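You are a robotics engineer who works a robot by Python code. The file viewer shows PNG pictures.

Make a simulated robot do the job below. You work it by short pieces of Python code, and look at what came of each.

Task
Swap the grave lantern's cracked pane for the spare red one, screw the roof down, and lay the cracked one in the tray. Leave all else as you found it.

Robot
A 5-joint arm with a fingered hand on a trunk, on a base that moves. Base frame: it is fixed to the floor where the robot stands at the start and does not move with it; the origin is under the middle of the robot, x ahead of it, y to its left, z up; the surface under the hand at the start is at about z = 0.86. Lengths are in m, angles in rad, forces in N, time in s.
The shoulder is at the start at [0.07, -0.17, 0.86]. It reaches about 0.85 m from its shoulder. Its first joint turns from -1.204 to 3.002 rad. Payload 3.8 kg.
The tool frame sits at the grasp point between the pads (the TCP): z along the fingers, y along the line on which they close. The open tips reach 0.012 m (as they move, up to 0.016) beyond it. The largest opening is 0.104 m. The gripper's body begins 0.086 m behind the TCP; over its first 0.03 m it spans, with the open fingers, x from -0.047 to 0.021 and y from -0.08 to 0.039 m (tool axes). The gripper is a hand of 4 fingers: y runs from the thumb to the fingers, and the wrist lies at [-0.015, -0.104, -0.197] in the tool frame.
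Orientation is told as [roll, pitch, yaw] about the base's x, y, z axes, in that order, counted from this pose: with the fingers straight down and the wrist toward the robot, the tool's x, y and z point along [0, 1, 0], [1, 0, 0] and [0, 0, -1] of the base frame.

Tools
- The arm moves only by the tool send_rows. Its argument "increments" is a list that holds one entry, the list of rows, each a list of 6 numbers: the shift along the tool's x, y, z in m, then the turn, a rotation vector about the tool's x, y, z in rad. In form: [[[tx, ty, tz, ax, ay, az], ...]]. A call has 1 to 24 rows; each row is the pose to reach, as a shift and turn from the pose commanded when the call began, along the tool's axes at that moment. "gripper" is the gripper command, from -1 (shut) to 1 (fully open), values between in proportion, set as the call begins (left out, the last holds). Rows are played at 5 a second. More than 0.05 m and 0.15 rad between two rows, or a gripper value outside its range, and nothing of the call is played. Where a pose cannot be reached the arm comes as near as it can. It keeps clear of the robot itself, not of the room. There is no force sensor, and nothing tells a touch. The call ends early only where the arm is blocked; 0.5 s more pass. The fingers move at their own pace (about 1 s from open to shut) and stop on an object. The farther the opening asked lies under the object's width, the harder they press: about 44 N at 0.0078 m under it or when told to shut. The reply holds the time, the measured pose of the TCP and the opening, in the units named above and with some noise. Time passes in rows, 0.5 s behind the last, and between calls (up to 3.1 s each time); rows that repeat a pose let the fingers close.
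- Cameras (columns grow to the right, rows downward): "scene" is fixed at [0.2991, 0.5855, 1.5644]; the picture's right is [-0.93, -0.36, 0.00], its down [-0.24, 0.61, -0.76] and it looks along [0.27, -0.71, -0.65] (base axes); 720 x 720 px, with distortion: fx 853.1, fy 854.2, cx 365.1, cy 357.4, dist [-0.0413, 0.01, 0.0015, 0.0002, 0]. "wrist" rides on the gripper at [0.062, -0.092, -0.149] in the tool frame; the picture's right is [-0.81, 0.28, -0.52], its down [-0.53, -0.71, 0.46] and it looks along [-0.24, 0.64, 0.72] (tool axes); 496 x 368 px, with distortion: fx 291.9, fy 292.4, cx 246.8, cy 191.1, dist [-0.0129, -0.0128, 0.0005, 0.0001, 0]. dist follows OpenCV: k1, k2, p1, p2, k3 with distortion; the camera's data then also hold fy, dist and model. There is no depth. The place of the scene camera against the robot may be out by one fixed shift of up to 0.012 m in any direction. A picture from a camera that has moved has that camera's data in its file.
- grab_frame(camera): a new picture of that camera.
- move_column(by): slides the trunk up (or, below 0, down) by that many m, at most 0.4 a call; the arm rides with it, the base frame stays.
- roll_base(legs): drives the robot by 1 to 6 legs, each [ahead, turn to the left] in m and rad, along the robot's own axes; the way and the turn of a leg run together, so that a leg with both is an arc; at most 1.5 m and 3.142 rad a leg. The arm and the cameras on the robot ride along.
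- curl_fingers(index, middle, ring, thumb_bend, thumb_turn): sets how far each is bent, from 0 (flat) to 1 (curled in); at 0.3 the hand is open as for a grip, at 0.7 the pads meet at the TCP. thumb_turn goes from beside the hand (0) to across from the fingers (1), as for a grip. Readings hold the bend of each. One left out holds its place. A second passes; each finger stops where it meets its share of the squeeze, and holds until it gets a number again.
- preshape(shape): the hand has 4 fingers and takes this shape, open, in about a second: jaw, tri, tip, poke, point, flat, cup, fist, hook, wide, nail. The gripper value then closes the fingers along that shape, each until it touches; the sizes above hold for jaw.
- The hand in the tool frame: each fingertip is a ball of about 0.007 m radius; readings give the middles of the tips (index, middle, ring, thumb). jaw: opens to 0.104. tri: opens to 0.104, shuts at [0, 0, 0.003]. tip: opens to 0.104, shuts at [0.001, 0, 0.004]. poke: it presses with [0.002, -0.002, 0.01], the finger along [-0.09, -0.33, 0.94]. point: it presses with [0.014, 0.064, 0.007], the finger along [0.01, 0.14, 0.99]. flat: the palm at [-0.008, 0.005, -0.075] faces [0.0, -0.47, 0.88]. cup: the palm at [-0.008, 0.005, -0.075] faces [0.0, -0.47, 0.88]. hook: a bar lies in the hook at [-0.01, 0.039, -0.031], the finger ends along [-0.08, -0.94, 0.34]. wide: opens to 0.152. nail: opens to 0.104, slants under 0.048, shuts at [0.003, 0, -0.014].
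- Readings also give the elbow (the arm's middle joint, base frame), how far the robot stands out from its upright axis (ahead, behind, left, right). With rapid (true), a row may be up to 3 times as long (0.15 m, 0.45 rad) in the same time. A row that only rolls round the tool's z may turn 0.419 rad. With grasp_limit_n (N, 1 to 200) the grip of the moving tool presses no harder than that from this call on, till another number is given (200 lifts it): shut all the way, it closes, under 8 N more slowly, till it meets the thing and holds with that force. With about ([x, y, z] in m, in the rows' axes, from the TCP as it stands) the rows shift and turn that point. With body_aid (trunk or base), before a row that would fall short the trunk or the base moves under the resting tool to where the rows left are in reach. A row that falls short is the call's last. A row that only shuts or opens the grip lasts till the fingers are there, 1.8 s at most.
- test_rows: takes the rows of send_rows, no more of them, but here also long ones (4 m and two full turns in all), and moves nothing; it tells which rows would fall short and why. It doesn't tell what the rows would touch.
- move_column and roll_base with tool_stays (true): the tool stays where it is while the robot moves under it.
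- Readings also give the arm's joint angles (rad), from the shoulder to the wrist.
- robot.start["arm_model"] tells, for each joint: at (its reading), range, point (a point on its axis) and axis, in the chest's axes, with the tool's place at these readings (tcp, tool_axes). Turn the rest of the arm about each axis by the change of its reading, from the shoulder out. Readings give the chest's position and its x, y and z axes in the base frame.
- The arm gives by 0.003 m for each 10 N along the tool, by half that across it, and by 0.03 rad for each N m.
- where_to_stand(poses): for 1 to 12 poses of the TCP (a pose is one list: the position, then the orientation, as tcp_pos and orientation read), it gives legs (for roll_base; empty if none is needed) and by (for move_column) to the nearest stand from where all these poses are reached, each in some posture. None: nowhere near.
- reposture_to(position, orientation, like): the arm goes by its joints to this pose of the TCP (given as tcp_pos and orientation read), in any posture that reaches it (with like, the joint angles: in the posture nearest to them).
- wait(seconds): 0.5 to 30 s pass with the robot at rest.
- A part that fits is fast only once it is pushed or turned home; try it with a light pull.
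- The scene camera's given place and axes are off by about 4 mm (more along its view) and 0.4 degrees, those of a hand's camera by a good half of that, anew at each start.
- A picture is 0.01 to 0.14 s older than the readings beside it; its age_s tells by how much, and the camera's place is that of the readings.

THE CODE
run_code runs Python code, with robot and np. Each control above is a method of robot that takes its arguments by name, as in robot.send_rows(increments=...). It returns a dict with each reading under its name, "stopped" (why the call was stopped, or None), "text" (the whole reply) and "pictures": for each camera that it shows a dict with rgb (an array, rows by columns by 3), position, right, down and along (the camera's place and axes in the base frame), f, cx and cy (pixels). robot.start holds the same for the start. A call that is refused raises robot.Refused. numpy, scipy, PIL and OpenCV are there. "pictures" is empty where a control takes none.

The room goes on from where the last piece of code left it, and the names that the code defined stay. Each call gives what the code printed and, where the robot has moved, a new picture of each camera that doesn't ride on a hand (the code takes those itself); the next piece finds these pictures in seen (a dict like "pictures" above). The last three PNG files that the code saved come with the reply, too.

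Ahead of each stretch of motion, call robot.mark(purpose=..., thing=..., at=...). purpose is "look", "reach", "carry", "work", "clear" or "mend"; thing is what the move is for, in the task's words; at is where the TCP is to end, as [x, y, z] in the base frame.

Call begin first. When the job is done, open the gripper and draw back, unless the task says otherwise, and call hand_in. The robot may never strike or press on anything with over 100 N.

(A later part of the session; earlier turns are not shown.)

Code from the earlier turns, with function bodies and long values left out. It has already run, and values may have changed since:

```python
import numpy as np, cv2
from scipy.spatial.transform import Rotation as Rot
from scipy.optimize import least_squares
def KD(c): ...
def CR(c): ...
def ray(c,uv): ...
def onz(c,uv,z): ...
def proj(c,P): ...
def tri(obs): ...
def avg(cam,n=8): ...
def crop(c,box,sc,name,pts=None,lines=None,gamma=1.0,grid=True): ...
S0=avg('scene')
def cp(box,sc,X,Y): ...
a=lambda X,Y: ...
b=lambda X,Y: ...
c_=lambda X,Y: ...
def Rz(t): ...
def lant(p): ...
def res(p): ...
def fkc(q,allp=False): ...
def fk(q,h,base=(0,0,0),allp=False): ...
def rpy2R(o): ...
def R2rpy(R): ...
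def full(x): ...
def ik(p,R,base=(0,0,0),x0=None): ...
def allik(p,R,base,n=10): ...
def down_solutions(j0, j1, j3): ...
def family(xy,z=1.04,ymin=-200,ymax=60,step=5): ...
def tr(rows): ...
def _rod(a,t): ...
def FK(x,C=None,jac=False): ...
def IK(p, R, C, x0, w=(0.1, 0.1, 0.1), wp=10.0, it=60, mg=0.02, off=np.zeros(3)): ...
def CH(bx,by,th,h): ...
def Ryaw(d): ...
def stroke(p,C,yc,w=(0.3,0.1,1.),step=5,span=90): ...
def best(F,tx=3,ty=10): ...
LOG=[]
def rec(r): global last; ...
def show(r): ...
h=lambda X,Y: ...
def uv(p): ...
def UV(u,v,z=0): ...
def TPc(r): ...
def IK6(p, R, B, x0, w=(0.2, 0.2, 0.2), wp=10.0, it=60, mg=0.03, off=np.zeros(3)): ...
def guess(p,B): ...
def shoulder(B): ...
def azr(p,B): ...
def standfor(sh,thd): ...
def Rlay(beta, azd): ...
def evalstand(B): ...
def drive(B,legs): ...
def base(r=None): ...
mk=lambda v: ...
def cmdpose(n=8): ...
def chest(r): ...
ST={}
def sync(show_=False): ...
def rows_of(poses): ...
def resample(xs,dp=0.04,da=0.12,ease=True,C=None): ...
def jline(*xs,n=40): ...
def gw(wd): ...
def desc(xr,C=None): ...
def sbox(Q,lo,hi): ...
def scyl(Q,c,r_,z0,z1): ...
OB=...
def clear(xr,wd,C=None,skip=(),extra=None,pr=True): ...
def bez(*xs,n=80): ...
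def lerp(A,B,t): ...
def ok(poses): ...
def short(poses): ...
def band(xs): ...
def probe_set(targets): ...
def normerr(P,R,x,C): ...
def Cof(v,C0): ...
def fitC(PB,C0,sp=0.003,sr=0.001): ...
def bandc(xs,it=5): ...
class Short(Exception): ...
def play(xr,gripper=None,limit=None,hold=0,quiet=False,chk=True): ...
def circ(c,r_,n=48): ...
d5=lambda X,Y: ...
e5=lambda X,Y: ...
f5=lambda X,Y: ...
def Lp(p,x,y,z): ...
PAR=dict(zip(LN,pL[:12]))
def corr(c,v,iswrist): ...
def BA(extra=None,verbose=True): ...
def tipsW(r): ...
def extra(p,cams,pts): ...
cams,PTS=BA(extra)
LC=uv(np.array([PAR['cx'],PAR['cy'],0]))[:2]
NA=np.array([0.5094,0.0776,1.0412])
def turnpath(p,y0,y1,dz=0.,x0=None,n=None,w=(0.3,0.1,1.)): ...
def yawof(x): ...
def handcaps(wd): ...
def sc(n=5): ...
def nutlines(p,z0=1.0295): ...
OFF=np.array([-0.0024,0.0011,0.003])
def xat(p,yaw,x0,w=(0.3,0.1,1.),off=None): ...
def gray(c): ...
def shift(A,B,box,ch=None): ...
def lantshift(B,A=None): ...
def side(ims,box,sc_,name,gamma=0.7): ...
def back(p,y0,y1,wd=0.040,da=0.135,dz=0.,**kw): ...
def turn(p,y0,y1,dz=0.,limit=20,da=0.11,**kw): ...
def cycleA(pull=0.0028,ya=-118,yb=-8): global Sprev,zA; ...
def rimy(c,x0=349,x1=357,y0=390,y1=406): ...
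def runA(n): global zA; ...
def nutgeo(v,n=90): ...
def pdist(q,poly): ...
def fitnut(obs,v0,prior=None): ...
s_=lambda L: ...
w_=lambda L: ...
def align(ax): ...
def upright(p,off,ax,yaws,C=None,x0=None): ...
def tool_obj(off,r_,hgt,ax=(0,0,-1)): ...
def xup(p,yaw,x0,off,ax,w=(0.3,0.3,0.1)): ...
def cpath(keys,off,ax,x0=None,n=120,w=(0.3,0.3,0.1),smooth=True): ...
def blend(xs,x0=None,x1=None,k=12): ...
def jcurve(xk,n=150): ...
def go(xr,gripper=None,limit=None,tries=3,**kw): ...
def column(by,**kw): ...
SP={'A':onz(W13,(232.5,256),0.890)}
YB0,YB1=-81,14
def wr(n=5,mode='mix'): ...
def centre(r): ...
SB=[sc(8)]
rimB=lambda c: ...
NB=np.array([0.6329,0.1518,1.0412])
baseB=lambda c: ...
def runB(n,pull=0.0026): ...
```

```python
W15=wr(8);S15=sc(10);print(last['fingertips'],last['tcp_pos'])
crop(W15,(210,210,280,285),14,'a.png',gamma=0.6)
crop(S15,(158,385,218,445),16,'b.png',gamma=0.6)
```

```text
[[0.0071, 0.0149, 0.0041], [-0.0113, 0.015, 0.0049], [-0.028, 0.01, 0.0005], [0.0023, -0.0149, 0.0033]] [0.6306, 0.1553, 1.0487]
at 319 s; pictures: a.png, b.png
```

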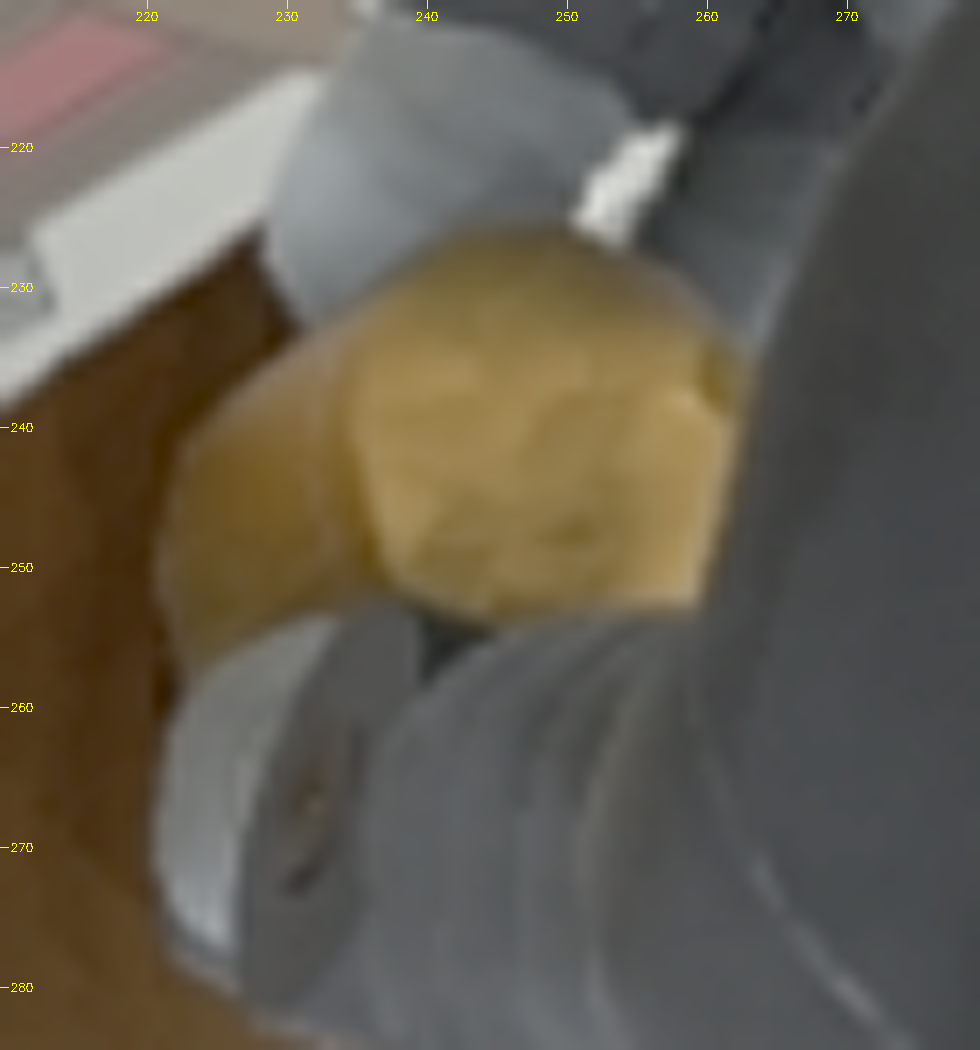

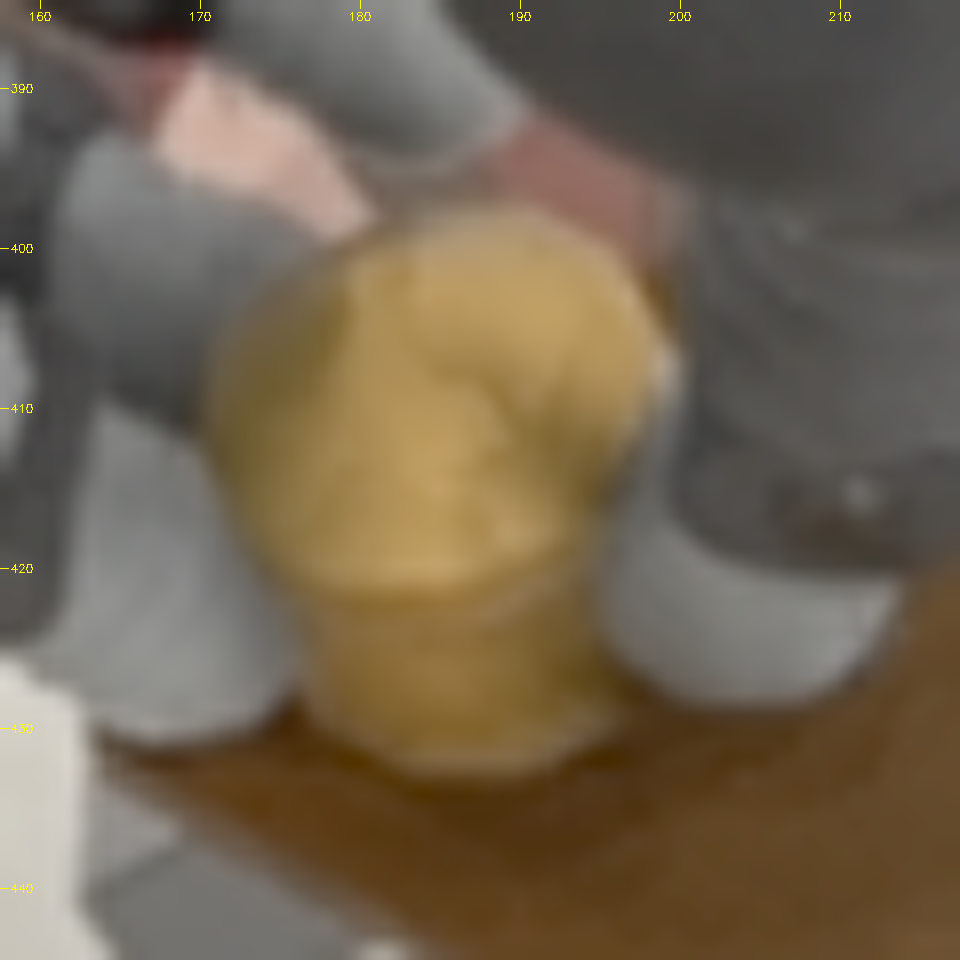

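```python
s_=lambda L:[cp((158,385),16,*q) for q in L]
v,g=fitnut([(S15,'apex',s_([(380,280)])),(S15,'rim',s_([(205,410),(235,510),(290,575),(360,592),(450,585),(540,545),(665,370),(615,260),(520,205),(420,210),(250,310)])),(S15,'base',s_([(315,715),(410,770),(500,775),(600,735)])),
 (W15,'apex',w_([(735,375)])),(W15,'rim',w_([(355,400),(365,490),(390,570),(420,265),(520,228),(620,255)])),(W15,'base',w_([(157,560),(180,455),(240,390),(180,690)]))],np.r_[NB[:2],1.035,0,0])
P,R=TPc(last);P=(P+ST['P'])/2;nb=R.T@(v[:3]-P);nax=R.T@g['axis'];print('in tool',nb,nax)
nbB=nb.copy()
spotB=UV(0.66,0.47,0.8605)
e,ySB,xSB=min(upright(spotB,nb,nax,np.arange(-40,-90,-0.5)),key=lambda v:v[0]);print(e,ySB,xSB)
p0=FK(ST['x'],ST['C']);p0=p0[0]+p0[1]@nb
xa=xup(p0+[0,0,0.005],12,ST['x'],nb,nax,w=(0.3,0.1,1))
x1=xup(p0+[0,0,0.014],8,xa,nb,nax,w=(0.3,0.1,1))
x2=xup(p0+[0.004,0.012,0.032],-4,x1,nb,nax,w=(0.3,0.2,0.5))
x3=xup(UV(0.605,0.37,1.06),-25,x2,nb,nax,w=(0.3,0.3,0.3))
x6=xup(spotB+[0,0,0.03],ySB,xSB,nb,nax);x5=xup(spotB+[-0.008,-0.012,0.11],ySB+10,x6,nb,nax)
x7=xup(spotB+[0,0,0.008],ySB,xSB,nb,nax);x8=xup(spotB+[0,0,0.003],ySB,xSB,nb,nax);x9=xup(spotB+[0,0,-0.0003],ySB,xSB,nb,nax)
rows=[xa]+list(resample(jcurve([xa,x1,x2,x3,x5,x6,x7]),dp=0.025,da=0.11))+[x8,x9];desc(rows);clear(rows,0.016,extra=tool_obj(nb,0.012,0.03),skip=('nutB',));clear(rows[-1:],0.042)
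```

```text
base [0.6319 0.1524 1.039 ] axis [-0.047   0.2176  0.9749] rms 0.43
in tool [-0.0001  0.0001  0.0102] [-0.0066  0.0233 -0.9997]
0.012739122815899347 -66.0 [ 0.976   1.0791  0.5958 -1.4114  0.9108]
[ 2.08  1.39  0.43 -1.57 -1.14] tcp [0.631 0.154 1.054] uv [0.574 0.304] rpy [-12.  -2.  12.] elb [0.26 0.45 1.14] wr [0.46 0.28 1.25]
[ 2.05  1.38  0.46 -1.57 -1.08] tcp [0.631 0.154 1.061] uv [0.574 0.303] rpy [-11.  -2.   9.] elb [0.26 0.45 1.14] wr [0.46 0.28 1.25]
[ 2.03  1.38  0.49 -1.58 -0.96] tcp [0.632 0.157 1.07 ] uv [0.574 0.307] rpy [-9. -3.  4.] elb [0.26 0.45 1.14] wr [0.46 0.29 1.26]
[ 2.02  1.37  0.52 -1.59 -0.85] tcp [0.633 0.162 1.078] uv [0.574 0.312] rpy [-6. -4. -2.] elb [0.26 0.45 1.14] wr [0.46 0.29 1.27]
[ 1.99  1.36  0.54 -1.6  -0.72] tcp [0.638 0.169 1.083] uv [0.578 0.32 ] rpy [-3. -4. -7.] elb [0.27 0.46 1.14] wr [0.46 0.3  1.27]
[ 1.92  1.34  0.55 -1.59 -0.58] tcp [0.648 0.18  1.084] uv [0.585 0.333] rpy [ -1.  -3. -13.] elb [0.27 0.47 1.14] wr [0.47 0.32 1.28]
[ 1.83  1.32  0.56 -1.59 -0.43] tcp [0.661 0.194 1.079] uv [0.594 0.35 ] rpy [ -0.  -1. -18.] elb [0.28 0.48 1.14] wr [0.49 0.34 1.28]
[ 1.74  1.29  0.58 -1.58 -0.28] tcp [0.675 0.209 1.071] uv [0.604 0.368] rpy [ -0.   1. -24.] elb [0.28 0.49 1.13] wr [0.5  0.37 1.27]
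[ 1.64  1.27  0.6  -1.57 -0.13] tcp [0.689 0.223 1.063] uv [0.614 0.384] rpy [ -0.   1. -30.] elb [0.29 0.5  1.12] wr [0.51 0.4  1.26]
[ 1.55  1.24  0.62 -1.57  0.03] tcp [0.703 0.236 1.053] uv [0.624 0.401] rpy [ -0.   1. -36.] elb [0.29 0.51 1.11] wr [0.53 0.43 1.25]
[ 1.45  1.22  0.65 -1.56  0.18] tcp [0.716 0.25  1.039] uv [0.634 0.417] rpy [ -1.   1. -42.] elb [0.3  0.52 1.1 ] wr [0.54 0.45 1.24]
[ 1.35  1.2   0.68 -1.55  0.33] tcp [0.728 0.262 1.022] uv [0.642 0.432] rpy [ -1.  -0. -47.] elb [0.3  0.53 1.09] wr [0.55 0.48 1.22]
[ 1.27  1.18  0.7  -1.54  0.45] tcp [0.738 0.273 1.004] uv [0.649 0.445] rpy [ -0.  -1. -51.] elb [0.3  0.53 1.07] wr [0.56 0.5  1.2 ]
[ 1.19  1.16  0.71 -1.53  0.57] tcp [0.746 0.282 0.983] uv [0.654 0.456] rpy [ -0.  -1. -55.] elb [0.3  0.54 1.06] wr [0.56 0.52 1.18]
[ 1.13  1.14  0.7  -1.52  0.66] tcp [0.751 0.288 0.961] uv [0.658 0.463] rpy [  0.  -2. -58.] elb [0.3  0.54 1.05] wr [0.57 0.53 1.16]
[ 1.08  1.12  0.68 -1.5   0.75] tcp [0.753 0.292 0.938] uv [0.659 0.467] rpy [  0.  -2. -61.] elb [0.3  0.55 1.04] wr [0.57 0.54 1.13]
[ 1.04  1.11  0.66 -1.47  0.82] tcp [0.754 0.294 0.914] uv [0.66  0.469] rpy [  0.  -1. -63.] elb [0.3  0.55 1.03] wr [0.58 0.54 1.11]
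[ 1.    1.09  0.63 -1.45  0.88] tcp [0.755 0.295 0.891] uv [0.66  0.471] rpy [ -0.  -1. -65.] elb [0.3  0.55 1.03] wr [0.58 0.55 1.09]
[ 0.99  1.08  0.61 -1.43  0.9 ] tcp [0.755 0.295 0.879] uv [0.66 0.47] rpy [ -0.  -1. -66.] elb [0.3  0.55 1.02] wr [0.58 0.55 1.07]
[ 0.98  1.08  0.6  -1.42  0.91] tcp [0.755 0.295 0.874] uv [0.66 0.47] rpy [ -0.  -1. -66.] elb [0.3  0.55 1.02] wr [0.58 0.55 1.07]
[ 0.98  1.08  0.6  -1.41  0.91] tcp [0.755 0.295 0.87 ] uv [0.66 0.47] rpy [ -0.  -1. -66.] elb [0.3  0.55 1.02] wr [0.58 0.55 1.07]
clear {'table': (-0.0008, 20, 3), 'roof': (0.0125, 0, 3), 'knob': (0.0146, 0, 2), 'body': (0.0162, 0, 0), 'card': (0.0273, 20, 8), 'tray': (0.0279, 20, 2), 'nutA': (0.0401, 20, 2)}
clear {'table': (-0.0011, 0, 0), 'card': (0.0217, 0, 8), 'tray': (0.0248, 0, 2), 'nutA': (0.0375, 0, 1)}
at 319 s; pictures: none, as the robot has not moved
```

```python
x7=xup(spotB+[0,0,0.0045],ySB,xSB,nb,nax);x9=xup(spotB+[0,0,0.0017],ySB,xSB,nb,nax)
rows=rows[:-2]+[x7,x9]
robot.mark(purpose='carry',thing='second roof nut',at=list(map(float,FK(x9,ST['C'])[0])))
r=go(rows);print(r['fingertips'])
xSB_rel=ST['x'].copy();PB_rel=FK(ST['x'],ST['C'])
W16=wr();S16=sc(10)
robot.mark(purpose='clear',thing='second roof nut',at=list(map(float,ST['P'])))
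r=play([ST['x']],gripper=gw(0.046))
W17=wr()
side([W16,W17],(200,190,290,300),7,'a.png')
crop(S16,(150,335,400,520),5,'b.png',gamma=0.6)
```

```text
t 323.1 tcp [0.7538 0.2941 0.8719] err [-1.1 -0.7 -0.5] [-0.1  0.  -0. ] aim [-0.5  0.2  0.2] [0. 0. 0.] w 0.0149 dq [ 0.005  0.006  0.005 -0.007 -0.006] h 1.0823
[[0.0067, 0.0153, 0.0043], [-0.0115, 0.0155, 0.0041], [-0.028, 0.01, 0.0005], [-0.0008, -0.0135, 0.0032]]
t 324.6 tcp [0.7549 0.2939 0.872 ] err [ 0.  -0.9 -0.4] [ 0.  0. -0.] aim [-0.1 -0.  -0. ] [ 0. -0. -0.] w 0.0512 dq [ 0.005  0.006  0.001 -0.005 -0.006] h 1.0823
at 325 s; pictures: scene, a.png, b.png
```

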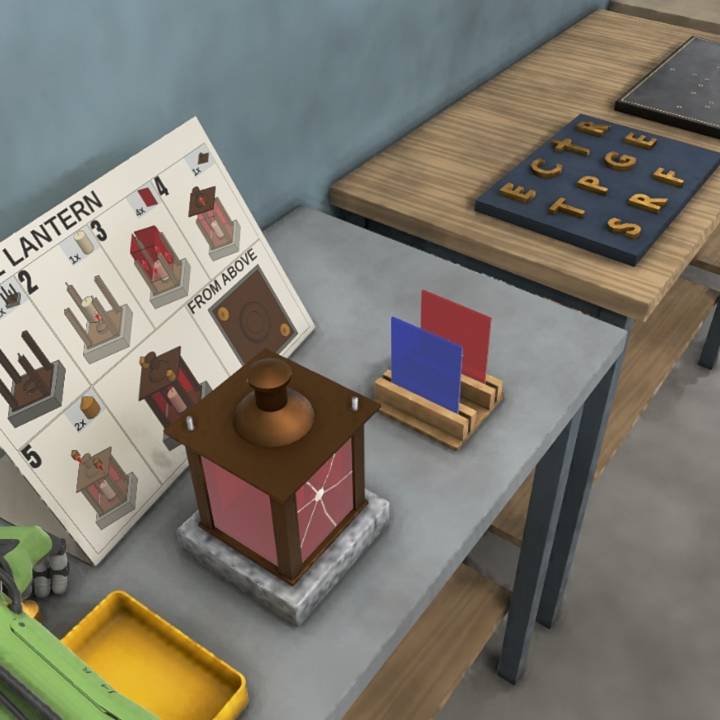

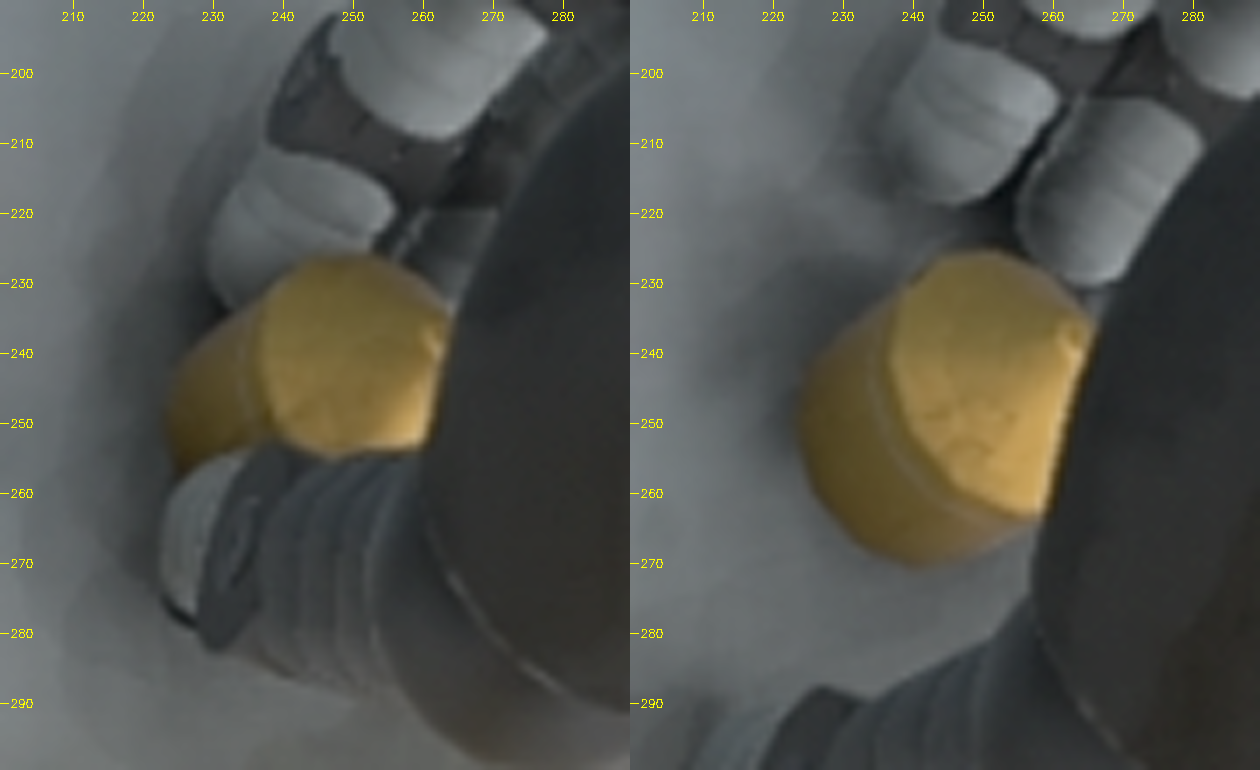

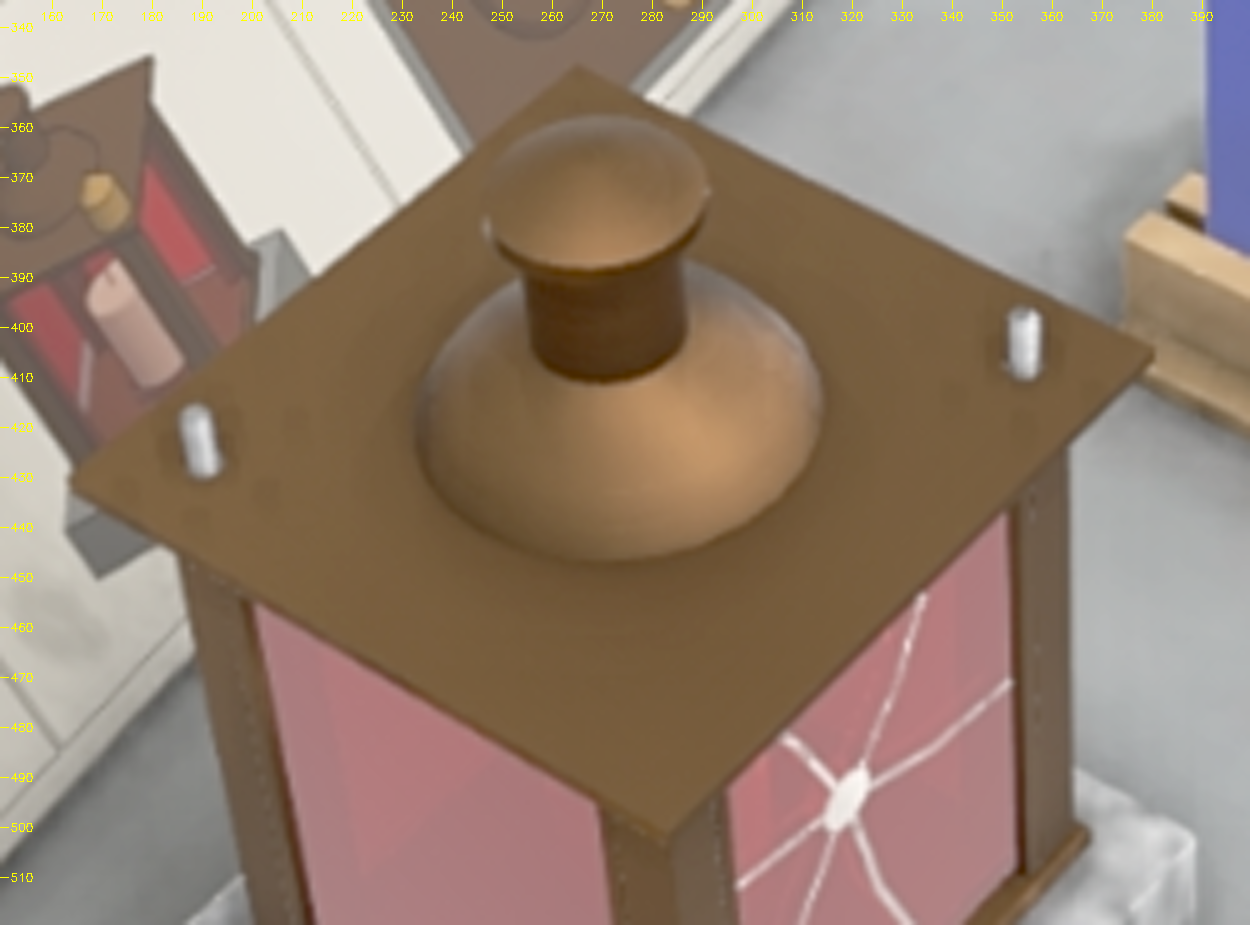

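```python
SP['B']=onz(W17,(262.3,237.5),0.891);print(SP,spotB)
OB['nutB']=lambda Q:scyl(Q,uv(SP['B'])[:2],0.012,0.86,0.89)
OB['studB']=lambda Q:scyl(Q,LC+0.0506,0.0025,1.02,1.043)
q=lambda X,Y:cp((150,335),5,X,Y)
C0=np.array([PAR['cx'],PAR['cy']])
def fitcirc(obs,v0):
    f=least_squares(lambda v:np.r_[[pdist(np.array(u),proj(c,circ(v[:3],v[3],120))) for c,us in obs for u in us],(v[:2]-C0)/0.001],v0,x_scale=0.001);return f.x,f.fun.std()
print('cap',fitcirc([(S16,[q(*p) for p in [(487,222),(520,258),(590,270),(660,252),(700,210),(707,185)]]),(cams['W5'],[d5(*p) for p in [(282,600),(310,705),(400,760),(480,768),(580,745),(635,705),(697,560),(640,435),(510,392),(360,450)]])],[*C0,1.08,0.018]))
print('neck',fitcirc([(S16,[q(*p) for p in [(530,340),(555,372),(605,383),(660,365),(687,322)]]),(cams['W5'],[d5(*p) for p in [(340,785),(400,817),(470,817),(535,785)]])],[*C0,1.05,0.013]))
print('dome',fitcirc([(S16,[q(*p) for p in [(416,430),(450,510),(540,555),(620,563),(740,530),(810,460),(823,400)]])],[*C0,1.03,0.034]))
for n_,p,top,bot in [('A',NA,q(1024,316),q(1026,372)),('B',NB,q(196,411),q(204,468))]:
    print(n_,onz(S16,bot,1.0295),[onz(S16,top,z) for z in (1.042,1.044)])
```

```text
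{'A': array([0.7772, 0.3722, 0.89  ]), 'B': array([0.7534, 0.2942, 0.891 ])} [0.7549 0.2944 0.8605]
cap (array([0.5704, 0.1146, 1.0823, 0.0187]), np.float64(0.4174588823914777))
neck (array([0.5708, 0.1148, 1.0516, 0.0138]), np.float64(0.21258747155590352))
dome (array([0.5709, 0.1141, 1.0297, 0.0356]), np.float64(0.13586445098210226))
A [0.5087 0.0784 1.0295] [array([0.5093, 0.0774, 1.042 ]), array([0.5085, 0.0793, 1.044 ])]
B [0.6326 0.1517 1.0295] [array([0.6329, 0.1504, 1.042 ]), array([0.6316, 0.152 , 1.044 ])]
at 325 s; pictures: none, as the robot has not moved
```

```python
KN=np.array([0.5708,0.1146,1.0612]);OFFK=np.array([-0.0024,0.0010,0.0035]);UP=np.array([0,0,-1.])
OB['knob']=lambda Q:np.minimum(np.minimum(scyl(Q,LC,0.0138,1.03,1.08),scyl(Q,LC,0.0187,1.078,1.087)),np.maximum(np.linalg.norm(Q-[*LC,1.0165],axis=1)-0.038,1.029-Q[:,2]))
print([(float(y),round(float(e),1)) for e,y,x in upright(KN,OFFK,UP,np.arange(-10,-90,-4.))])
e,yK,xK=min(upright(KN,OFFK,UP,np.arange(-10,-45,-0.25)),key=lambda v:v[0]);print(e,yK,xK)
k1=xup(KN+[0,0,0.02],yK,xK,OFFK,UP);k2=xup(KN+[0,0.004,0.048],yK,k1,OFFK,UP);k3=xup(UV(0.555,0.32,1.122),-35,k2,OFFK,UP)
k4=xup(UV(0.63,0.43,1.03),-45,k3,OFFK,UP);k5=xup(UV(0.659,0.47,0.92),-62,ST['x'],OFFK,UP)
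rows=resample(jcurve([ST['x'],k5,k4,k3,k2,k1,xK]),dp=0.027,da=0.11);desc(rows);clear(rows,0.056);clear([xK],0.022)
C2=(ST['C'][0]+[0,0,0.04],ST['C'][1])
spotR=UV(0.655,0.705,0.8605+0.0347)
e,yR,xR=min(upright(spotR,OFFK,UP,np.arange(-20,-70,-0.5),C=C2),key=lambda v:v[0]);print(e,yR,xR)
```

```text
[(-10.0, 2.9), (-14.0, 1.5), (-18.0, 0.2), (-22.0, 0.9), (-26.0, 1.9), (-30.0, 2.8), (-34.0, 3.5), (-38.0, 4.0), (-42.0, 4.4), (-46.0, 4.7), (-50.0, 4.8), (-54.0, 4.7), (-58.0, 4.5), (-62.0, 4.2), (-66.0, 3.7), (-70.0, 3.1), (-74.0, 2.3), (-78.0, 1.3), (-82.0, 0.3), (-86.0, 1.0)]
0.00941765065373377 -18.75 [ 1.9277  1.4865  0.6171 -1.6683 -0.6169]
[ 1.01  1.09  0.61 -1.43  0.87] tcp [0.756 0.296 0.885] uv [0.661 0.472] rpy [ -0.  -1. -65.] elb [0.3  0.55 1.03] wr [0.58 0.55 1.08]
[ 1.06  1.1   0.63 -1.46  0.8 ] tcp [0.756 0.297 0.911] uv [0.661 0.473] rpy [  0.  -0. -62.] elb [0.3  0.55 1.04] wr [0.58 0.54 1.11]
[ 1.12  1.12  0.65 -1.49  0.72] tcp [0.754 0.295 0.936] uv [0.659 0.471] rpy [  0.   0. -60.] elb [0.3  0.55 1.05] wr [0.57 0.53 1.13]
[ 1.17  1.13  0.67 -1.53  0.63] tcp [0.748 0.291 0.961] uv [0.654 0.465] rpy [ -0.   1. -57.] elb [0.3  0.54 1.06] wr [0.57 0.52 1.16]
[ 1.23  1.15  0.69 -1.56  0.54] tcp [0.74  0.285 0.985] uv [0.648 0.457] rpy [ -0.   1. -54.] elb [0.3  0.54 1.07] wr [0.56 0.51 1.18]
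[ 1.28  1.18  0.71 -1.59  0.45] tcp [0.731 0.277 1.007] uv [0.641 0.447] rpy [ -1.   1. -52.] elb [0.3  0.53 1.08] wr [0.55 0.5  1.21]
[ 1.33  1.2   0.73 -1.62  0.37] tcp [0.72  0.268 1.029] uv [0.633 0.436] rpy [ -1.   1. -49.] elb [0.3  0.53 1.09] wr [0.54 0.48 1.23]
[ 1.38  1.22  0.75 -1.65  0.28] tcp [0.708 0.257 1.049] uv [0.624 0.422] rpy [ -1.   1. -46.] elb [0.3  0.52 1.09] wr [0.53 0.47 1.25]
[ 1.43  1.25  0.77 -1.67  0.21] tcp [0.695 0.246 1.068] uv [0.614 0.408] rpy [ -0.   0. -44.] elb [0.29 0.51 1.1 ] wr [0.52 0.45 1.27]
[ 1.49  1.27  0.79 -1.7   0.13] tcp [0.68  0.233 1.085] uv [0.602 0.392] rpy [ -0.  -0. -42.] elb [0.29 0.5  1.11] wr [0.5  0.43 1.28]
[ 1.54  1.3   0.81 -1.72  0.06] tcp [0.664 0.22  1.1  ] uv [0.59  0.375] rpy [  0.  -1. -41.] elb [0.29 0.49 1.11] wr [0.49 0.41 1.3 ]
[ 1.59  1.33  0.83 -1.74 -0.02] tcp [0.647 0.205 1.112] uv [0.577 0.357] rpy [  0.  -1. -39.] elb [0.28 0.48 1.12] wr [0.47 0.39 1.31]
[ 1.64  1.36  0.84 -1.75 -0.1 ] tcp [0.629 0.189 1.121] uv [0.564 0.337] rpy [  0.  -2. -37.] elb [0.28 0.47 1.12] wr [0.45 0.36 1.31]
[ 1.7   1.39  0.84 -1.75 -0.2 ] tcp [0.611 0.171 1.127] uv [0.551 0.316] rpy [  0.  -3. -34.] elb [0.27 0.46 1.12] wr [0.44 0.34 1.32]
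[ 1.75  1.42  0.83 -1.74 -0.29] tcp [0.594 0.152 1.126] uv [0.539 0.293] rpy [ -0.  -4. -32.] elb [0.26 0.45 1.12] wr [0.42 0.31 1.32]
[ 1.81  1.45  0.81 -1.72 -0.4 ] tcp [0.579 0.133 1.12 ] uv [0.529 0.27 ] rpy [ -1.  -4. -29.] elb [0.26 0.44 1.12] wr [0.41 0.29 1.31]
[ 1.87  1.47  0.75 -1.7  -0.5 ] tcp [0.57  0.118 1.103] uv [0.524 0.254] rpy [ -1.  -3. -25.] elb [0.25 0.43 1.12] wr [0.41 0.27 1.29]
[ 1.9   1.48  0.66 -1.68 -0.57] tcp [0.571 0.117 1.078] uv [0.525 0.253] rpy [ -0.  -1. -21.] elb [0.25 0.43 1.12] wr [0.42 0.25 1.27]
[ 1.93  1.49  0.62 -1.67 -0.62] tcp [0.571 0.117 1.065] uv [0.525 0.253] rpy [ -0.  -0. -19.] elb [0.25 0.43 1.12] wr [0.42 0.25 1.26]
clear {'knob': (0.009, 17, 5), 'table': (0.0137, 0, 0), 'nutB': (0.0156, 0, 5), 'card': (0.0212, 0, 8), 'roof': (0.0242, 18, 3), 'body': (0.0272, 18, 3), 'tray': (0.0303, 0, 1), 'nutA': (0.0362, 0, 1), 'studB': (0.0408, 18, 3), 'studA': (0.0509, 18, 0)}
clear {'knob': (-0.0034, 0, 1), 'roof': (0.0242, 0, 3), 'body': (0.0272, 0, 3), 'studB': (0.0474, 0, 3), 'studA': (0.0559, 0, 0)}
0.10409321060151981 -37.0 [ 0.9717  0.7749  0.8784 -1.4781  0.7121]
at 325 s; pictures: none, as the robot has not moved
```

```python
robot.mark(purpose='reach',thing='lantern roof',at=list(map(float,FK(xK,ST['C'])[0])))
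r=go(rows,gripper=gw(0.056))
W18=wr();S18=sc()
r=play([ST['x']],gripper=-1,limit=25);print(r['fingertips'],centre(r))
W19=wr(8);S19=sc(8)
side([W18,W19],(170,160,320,330),4.5,'a.png')
crop(S19,(150,300,400,520),5,'b.png',gamma=0.6)
print(shift(S16,S19,(160,405,215,460)))
```

```text
t 328.9 tcp [0.5699 0.1163 1.0637] err [-0.7 -0.9 -1. ] [ 0.1 -0.2 -0. ] aim [ 0.1  0.1 -0.5] [-0.  0. -0.] w 0.0559 dq [-0.001  0.005  0.004 -0.004 -0.004] h 1.0851
t 329.5 tcp [0.5698 0.1162 1.0638] err [-0.8 -1.  -0.9] [ 0.1 -0.2 -0. ] aim [-0.7  0.1  0.2] [-0.  0. -0.] w 0.0445 dq [-0.001  0.005  0.004 -0.004 -0.003] h 1.0849
[[0.0054, 0.0273, 0.0046], [-0.0108, 0.0287, 0.0038], [-0.0276, 0.0286, 0.0004], [0.0002, -0.0289, 0.0029]] (array([-0.0051, -0.0001]), 0.0293, array([0.5681, 0.1114, 1.0608]))
(array([-0.05, -0.03]), 0.986)
at 330 s; pictures: scene, a.png, b.png
```

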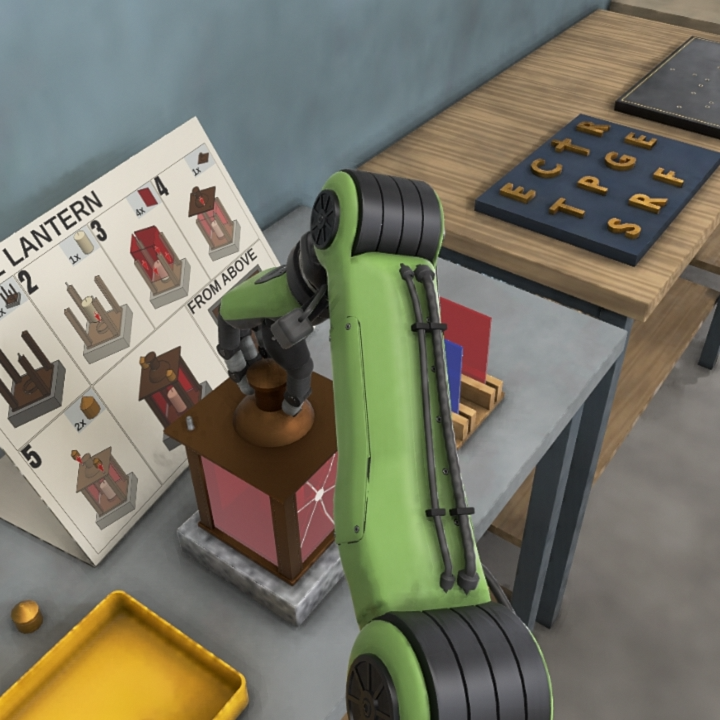

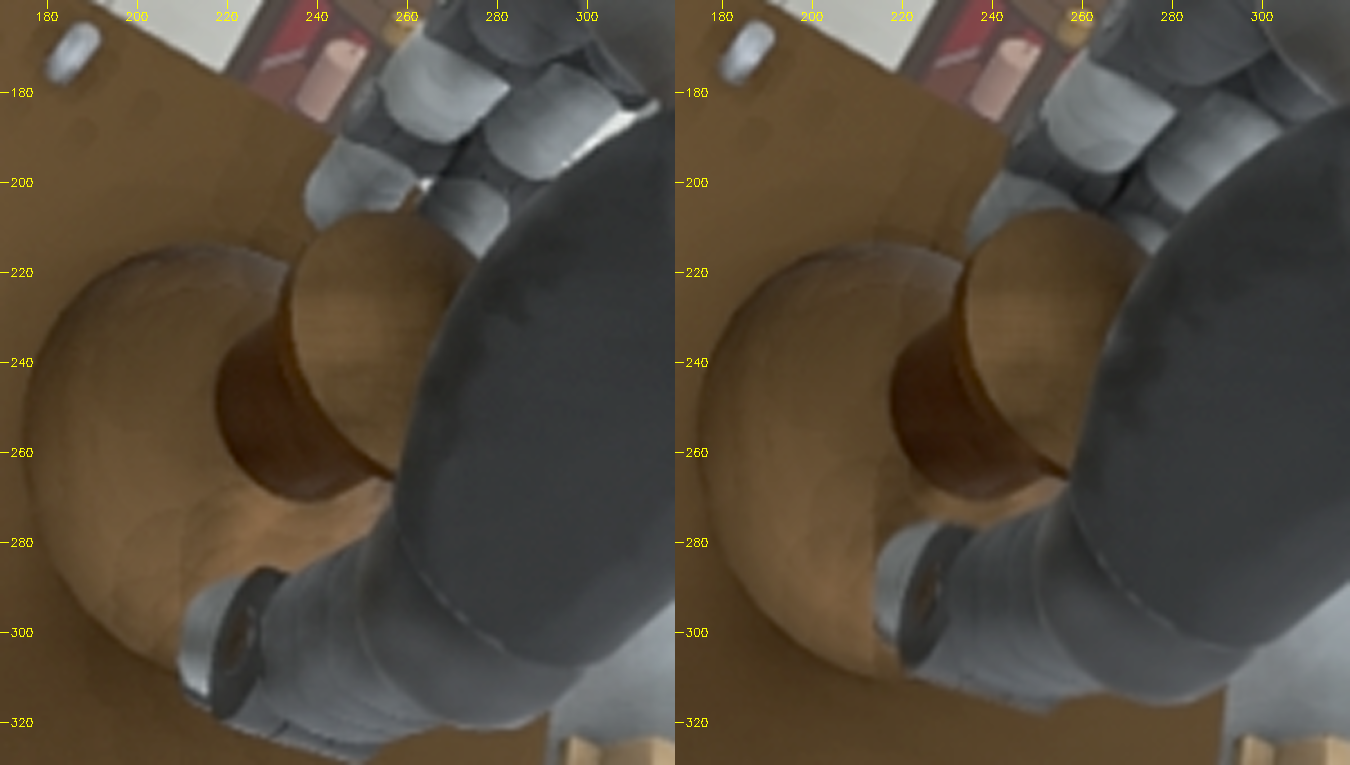

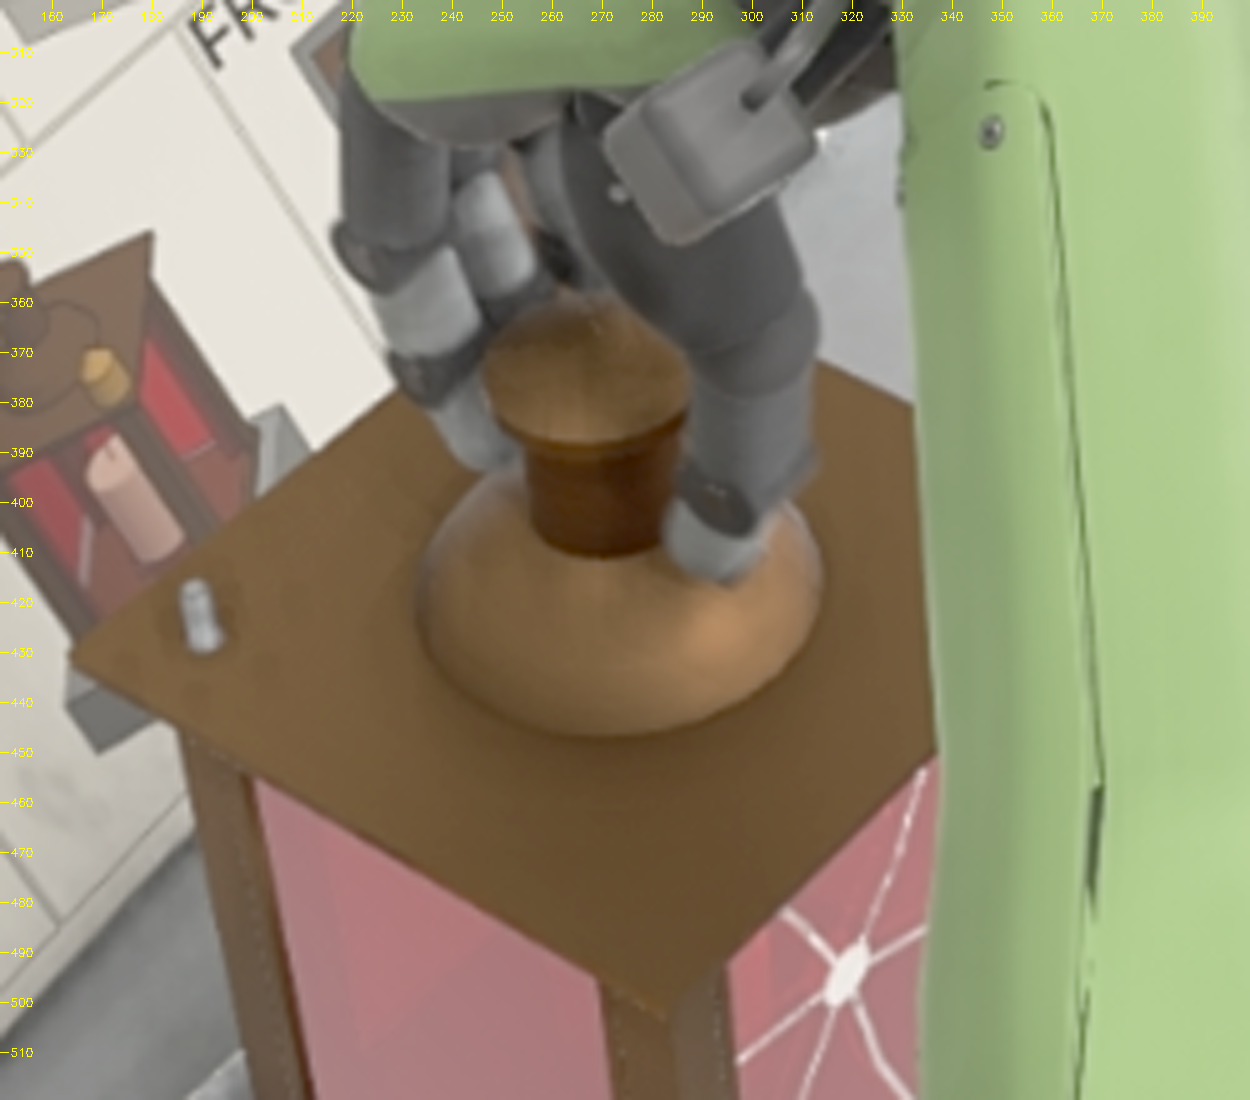

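```python
r=rec(robot.wait(seconds=0.5));print(r['time_s'],r['gripper_width'],r['fingertips'],centre(r))
W19=wr(8);S19=sc(8)
crop(W19,(170,160,320,330),5,'a.png')
crop(S19,(200,330,340,460),7,'b.png',gamma=0.6)
print(shift(S16,S19,(160,405,215,460)))
```

```text
330.9 0.0217 [[0.0059, 0.0199, 0.0033], [-0.0114, 0.02, 0.0047], [-0.0278, 0.0138, 0.0015], [0.0005, -0.0165, 0.0026]] (array([-0.0029,  0.0026]), 0.0194, array([0.571 , 0.113 , 1.0607]))
(array([-0.05, -0.06]), 0.987)
at 331 s; pictures: scene, a.png, b.png
```

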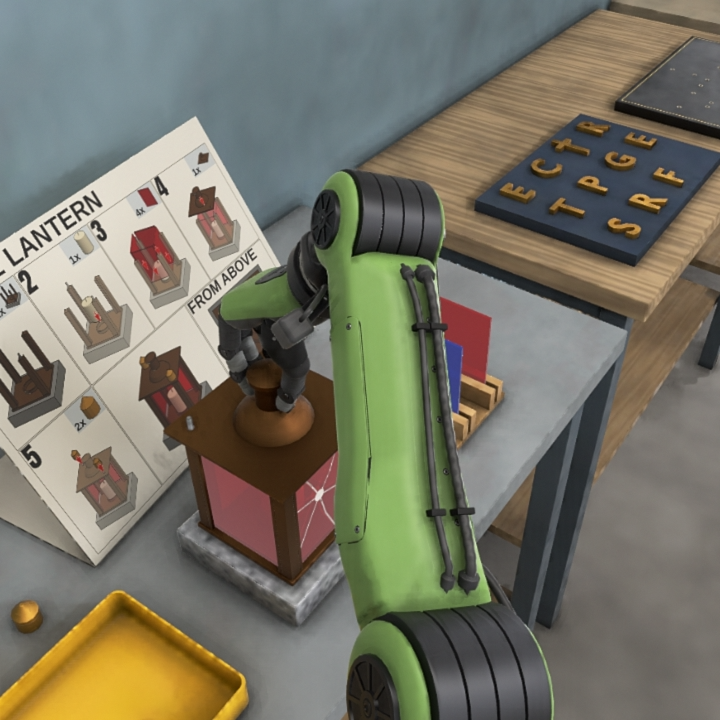

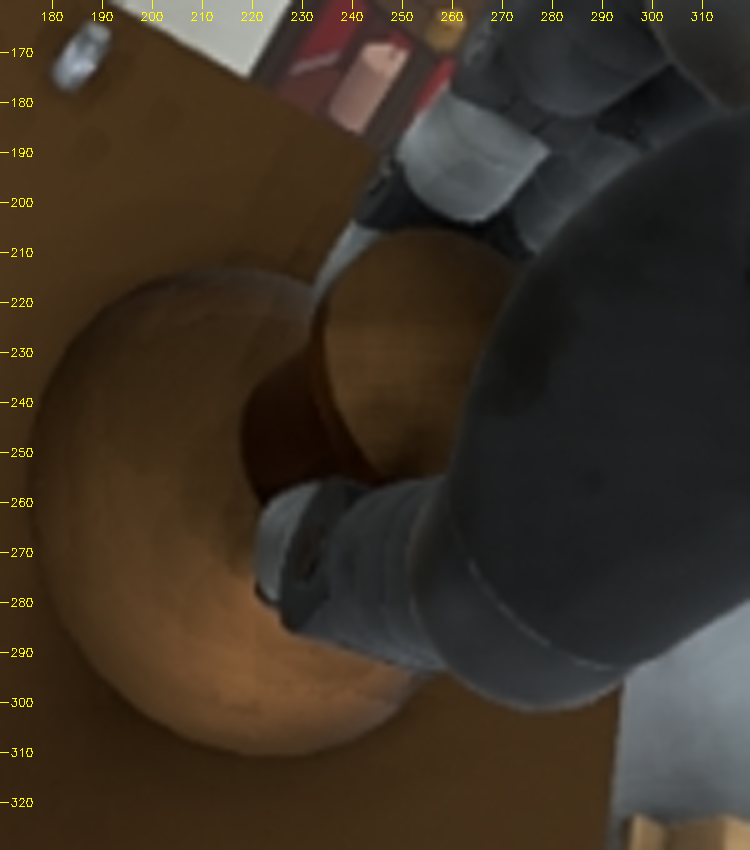

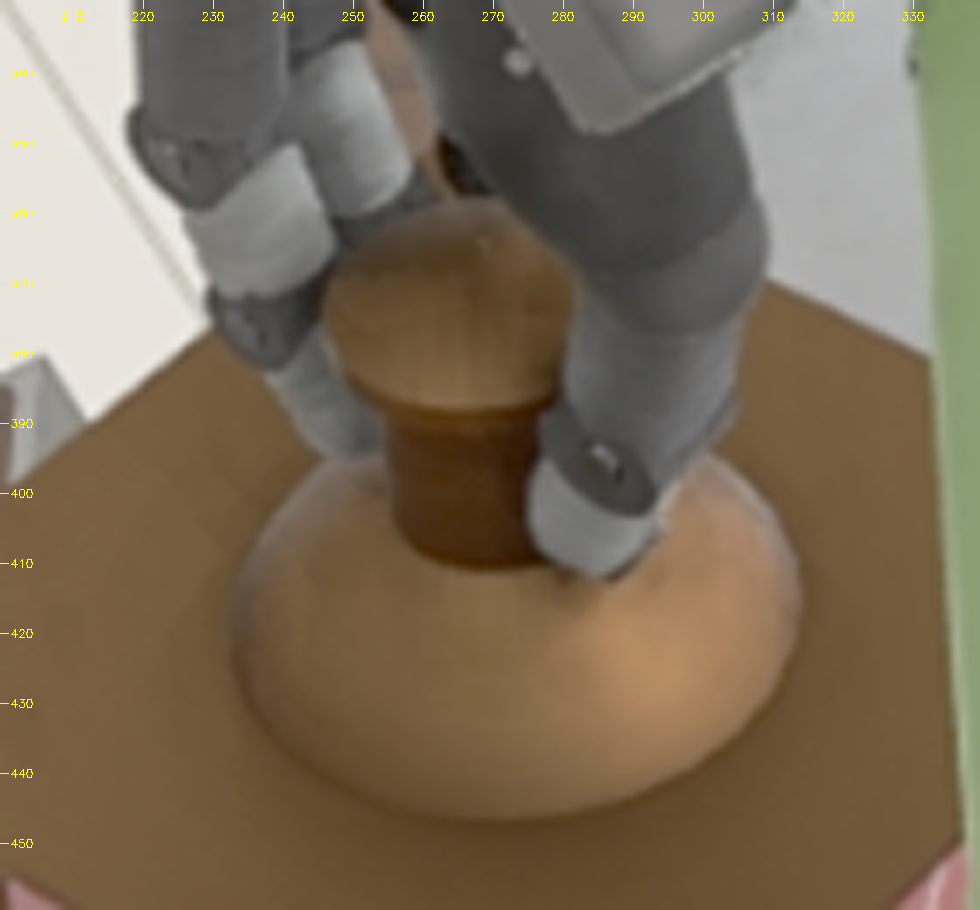

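```python
def play(xr,gripper=None,limit=None,hold=0,quiet=False,first=False):
    """first: an exact zero row ahead, which lasts till the fingers are there"""
    xr=list(xr);xr=xr+[xr[-1]]*hold if xr else xr;r=None;cap=23 if first else 24
    while xr or first:
        k=len(xr) if len(xr)<=cap else int(np.ceil(len(xr)/np.ceil(len(xr)/cap)))
        part,xr=xr[:k],xr[k:]
        poses=[FK(x,ST['C']) for x in part];kw={}
        if gripper is not None: kw['gripper']=float(gripper)
        if limit is not None: kw['grasp_limit_n']=float(limit)
        r=rec(robot.send_rows(increments=[([[0.]*6] if first else [])+rows_of(poses)],**kw));gripper=None;first=False
        Pt,Rt=poses[-1] if poses else (ST['P'],ST['R']);Pm,Rm=TPc(r)
        bad=[k_ for k_ in r if k_.startswith('out of reach')]
        if poses:
            Pe,Re,_=cmdpose(4)
            if np.linalg.norm(Pe-Pt)<0.0012: ST['P'],ST['R']=Pt+0.25*(Pe-Pt),Rt@Rot.from_rotvec(0.3*Rot.from_matrix(Rt.T@Re).as_rotvec()).as_matrix()
            else: ST['P'],ST['R']=Pe,Re
            ST['x']=np.array(part[-1])
        LOG[-1]['cmd']=(Pt,Rt,ST['x'].copy())
        dg=lambda A:np.degrees(Rot.from_matrix(Rt.T@A).as_rotvec()).round(1)
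        if not quiet: print('t',r['time_s'],'tcp',Pm,'err',((Pm-Pt)*1000).round(1),dg(Rm),'aim',((ST['P']-Pt)*1000).round(1),'w',r['gripper_width'],'h',r['chest position'][2])
        if r['stopped'] or bad:
            print(r['text']);sync(True);raise Short()
    return r
_play=play
def grip(g,limit=None): return play([],gripper=g,limit=limit,first=True)
PK_pick=(TPc(last),ST['P'].copy(),ST['R'].copy())
robot.mark(purpose='carry',thing='lantern roof',at=list(map(float,FK(xR,C2)[0])))
r=column(0.04);print(r['gripper_width'],r['fingertips'])
W20=wr(8);S20=sc(8)
side([W19,W20],(100,130,320,368),3,'a.png')
crop(S20,(150,290,400,520),5,'b.png',gamma=0.6)
print(shift(W19,W20,(176,205,262,255)))
```

```text
t 332.0 column 0.04 tcp [0.5704 0.1159 1.1025] aim moved [-0.0001 -0.0005  0.0396] h 1.1254 C 1.1255 None [-0.578, 0.362]
0.0195 [[0.0059, 0.0199, 0.0033], [-0.0114, 0.02, 0.0047], [-0.0278, 0.0138, 0.0015], [0.0, -0.0145, 0.0019]]
(array([ 0.94, -0.87]), 0.925)
at 332 s; pictures: scene, a.png, b.png
```

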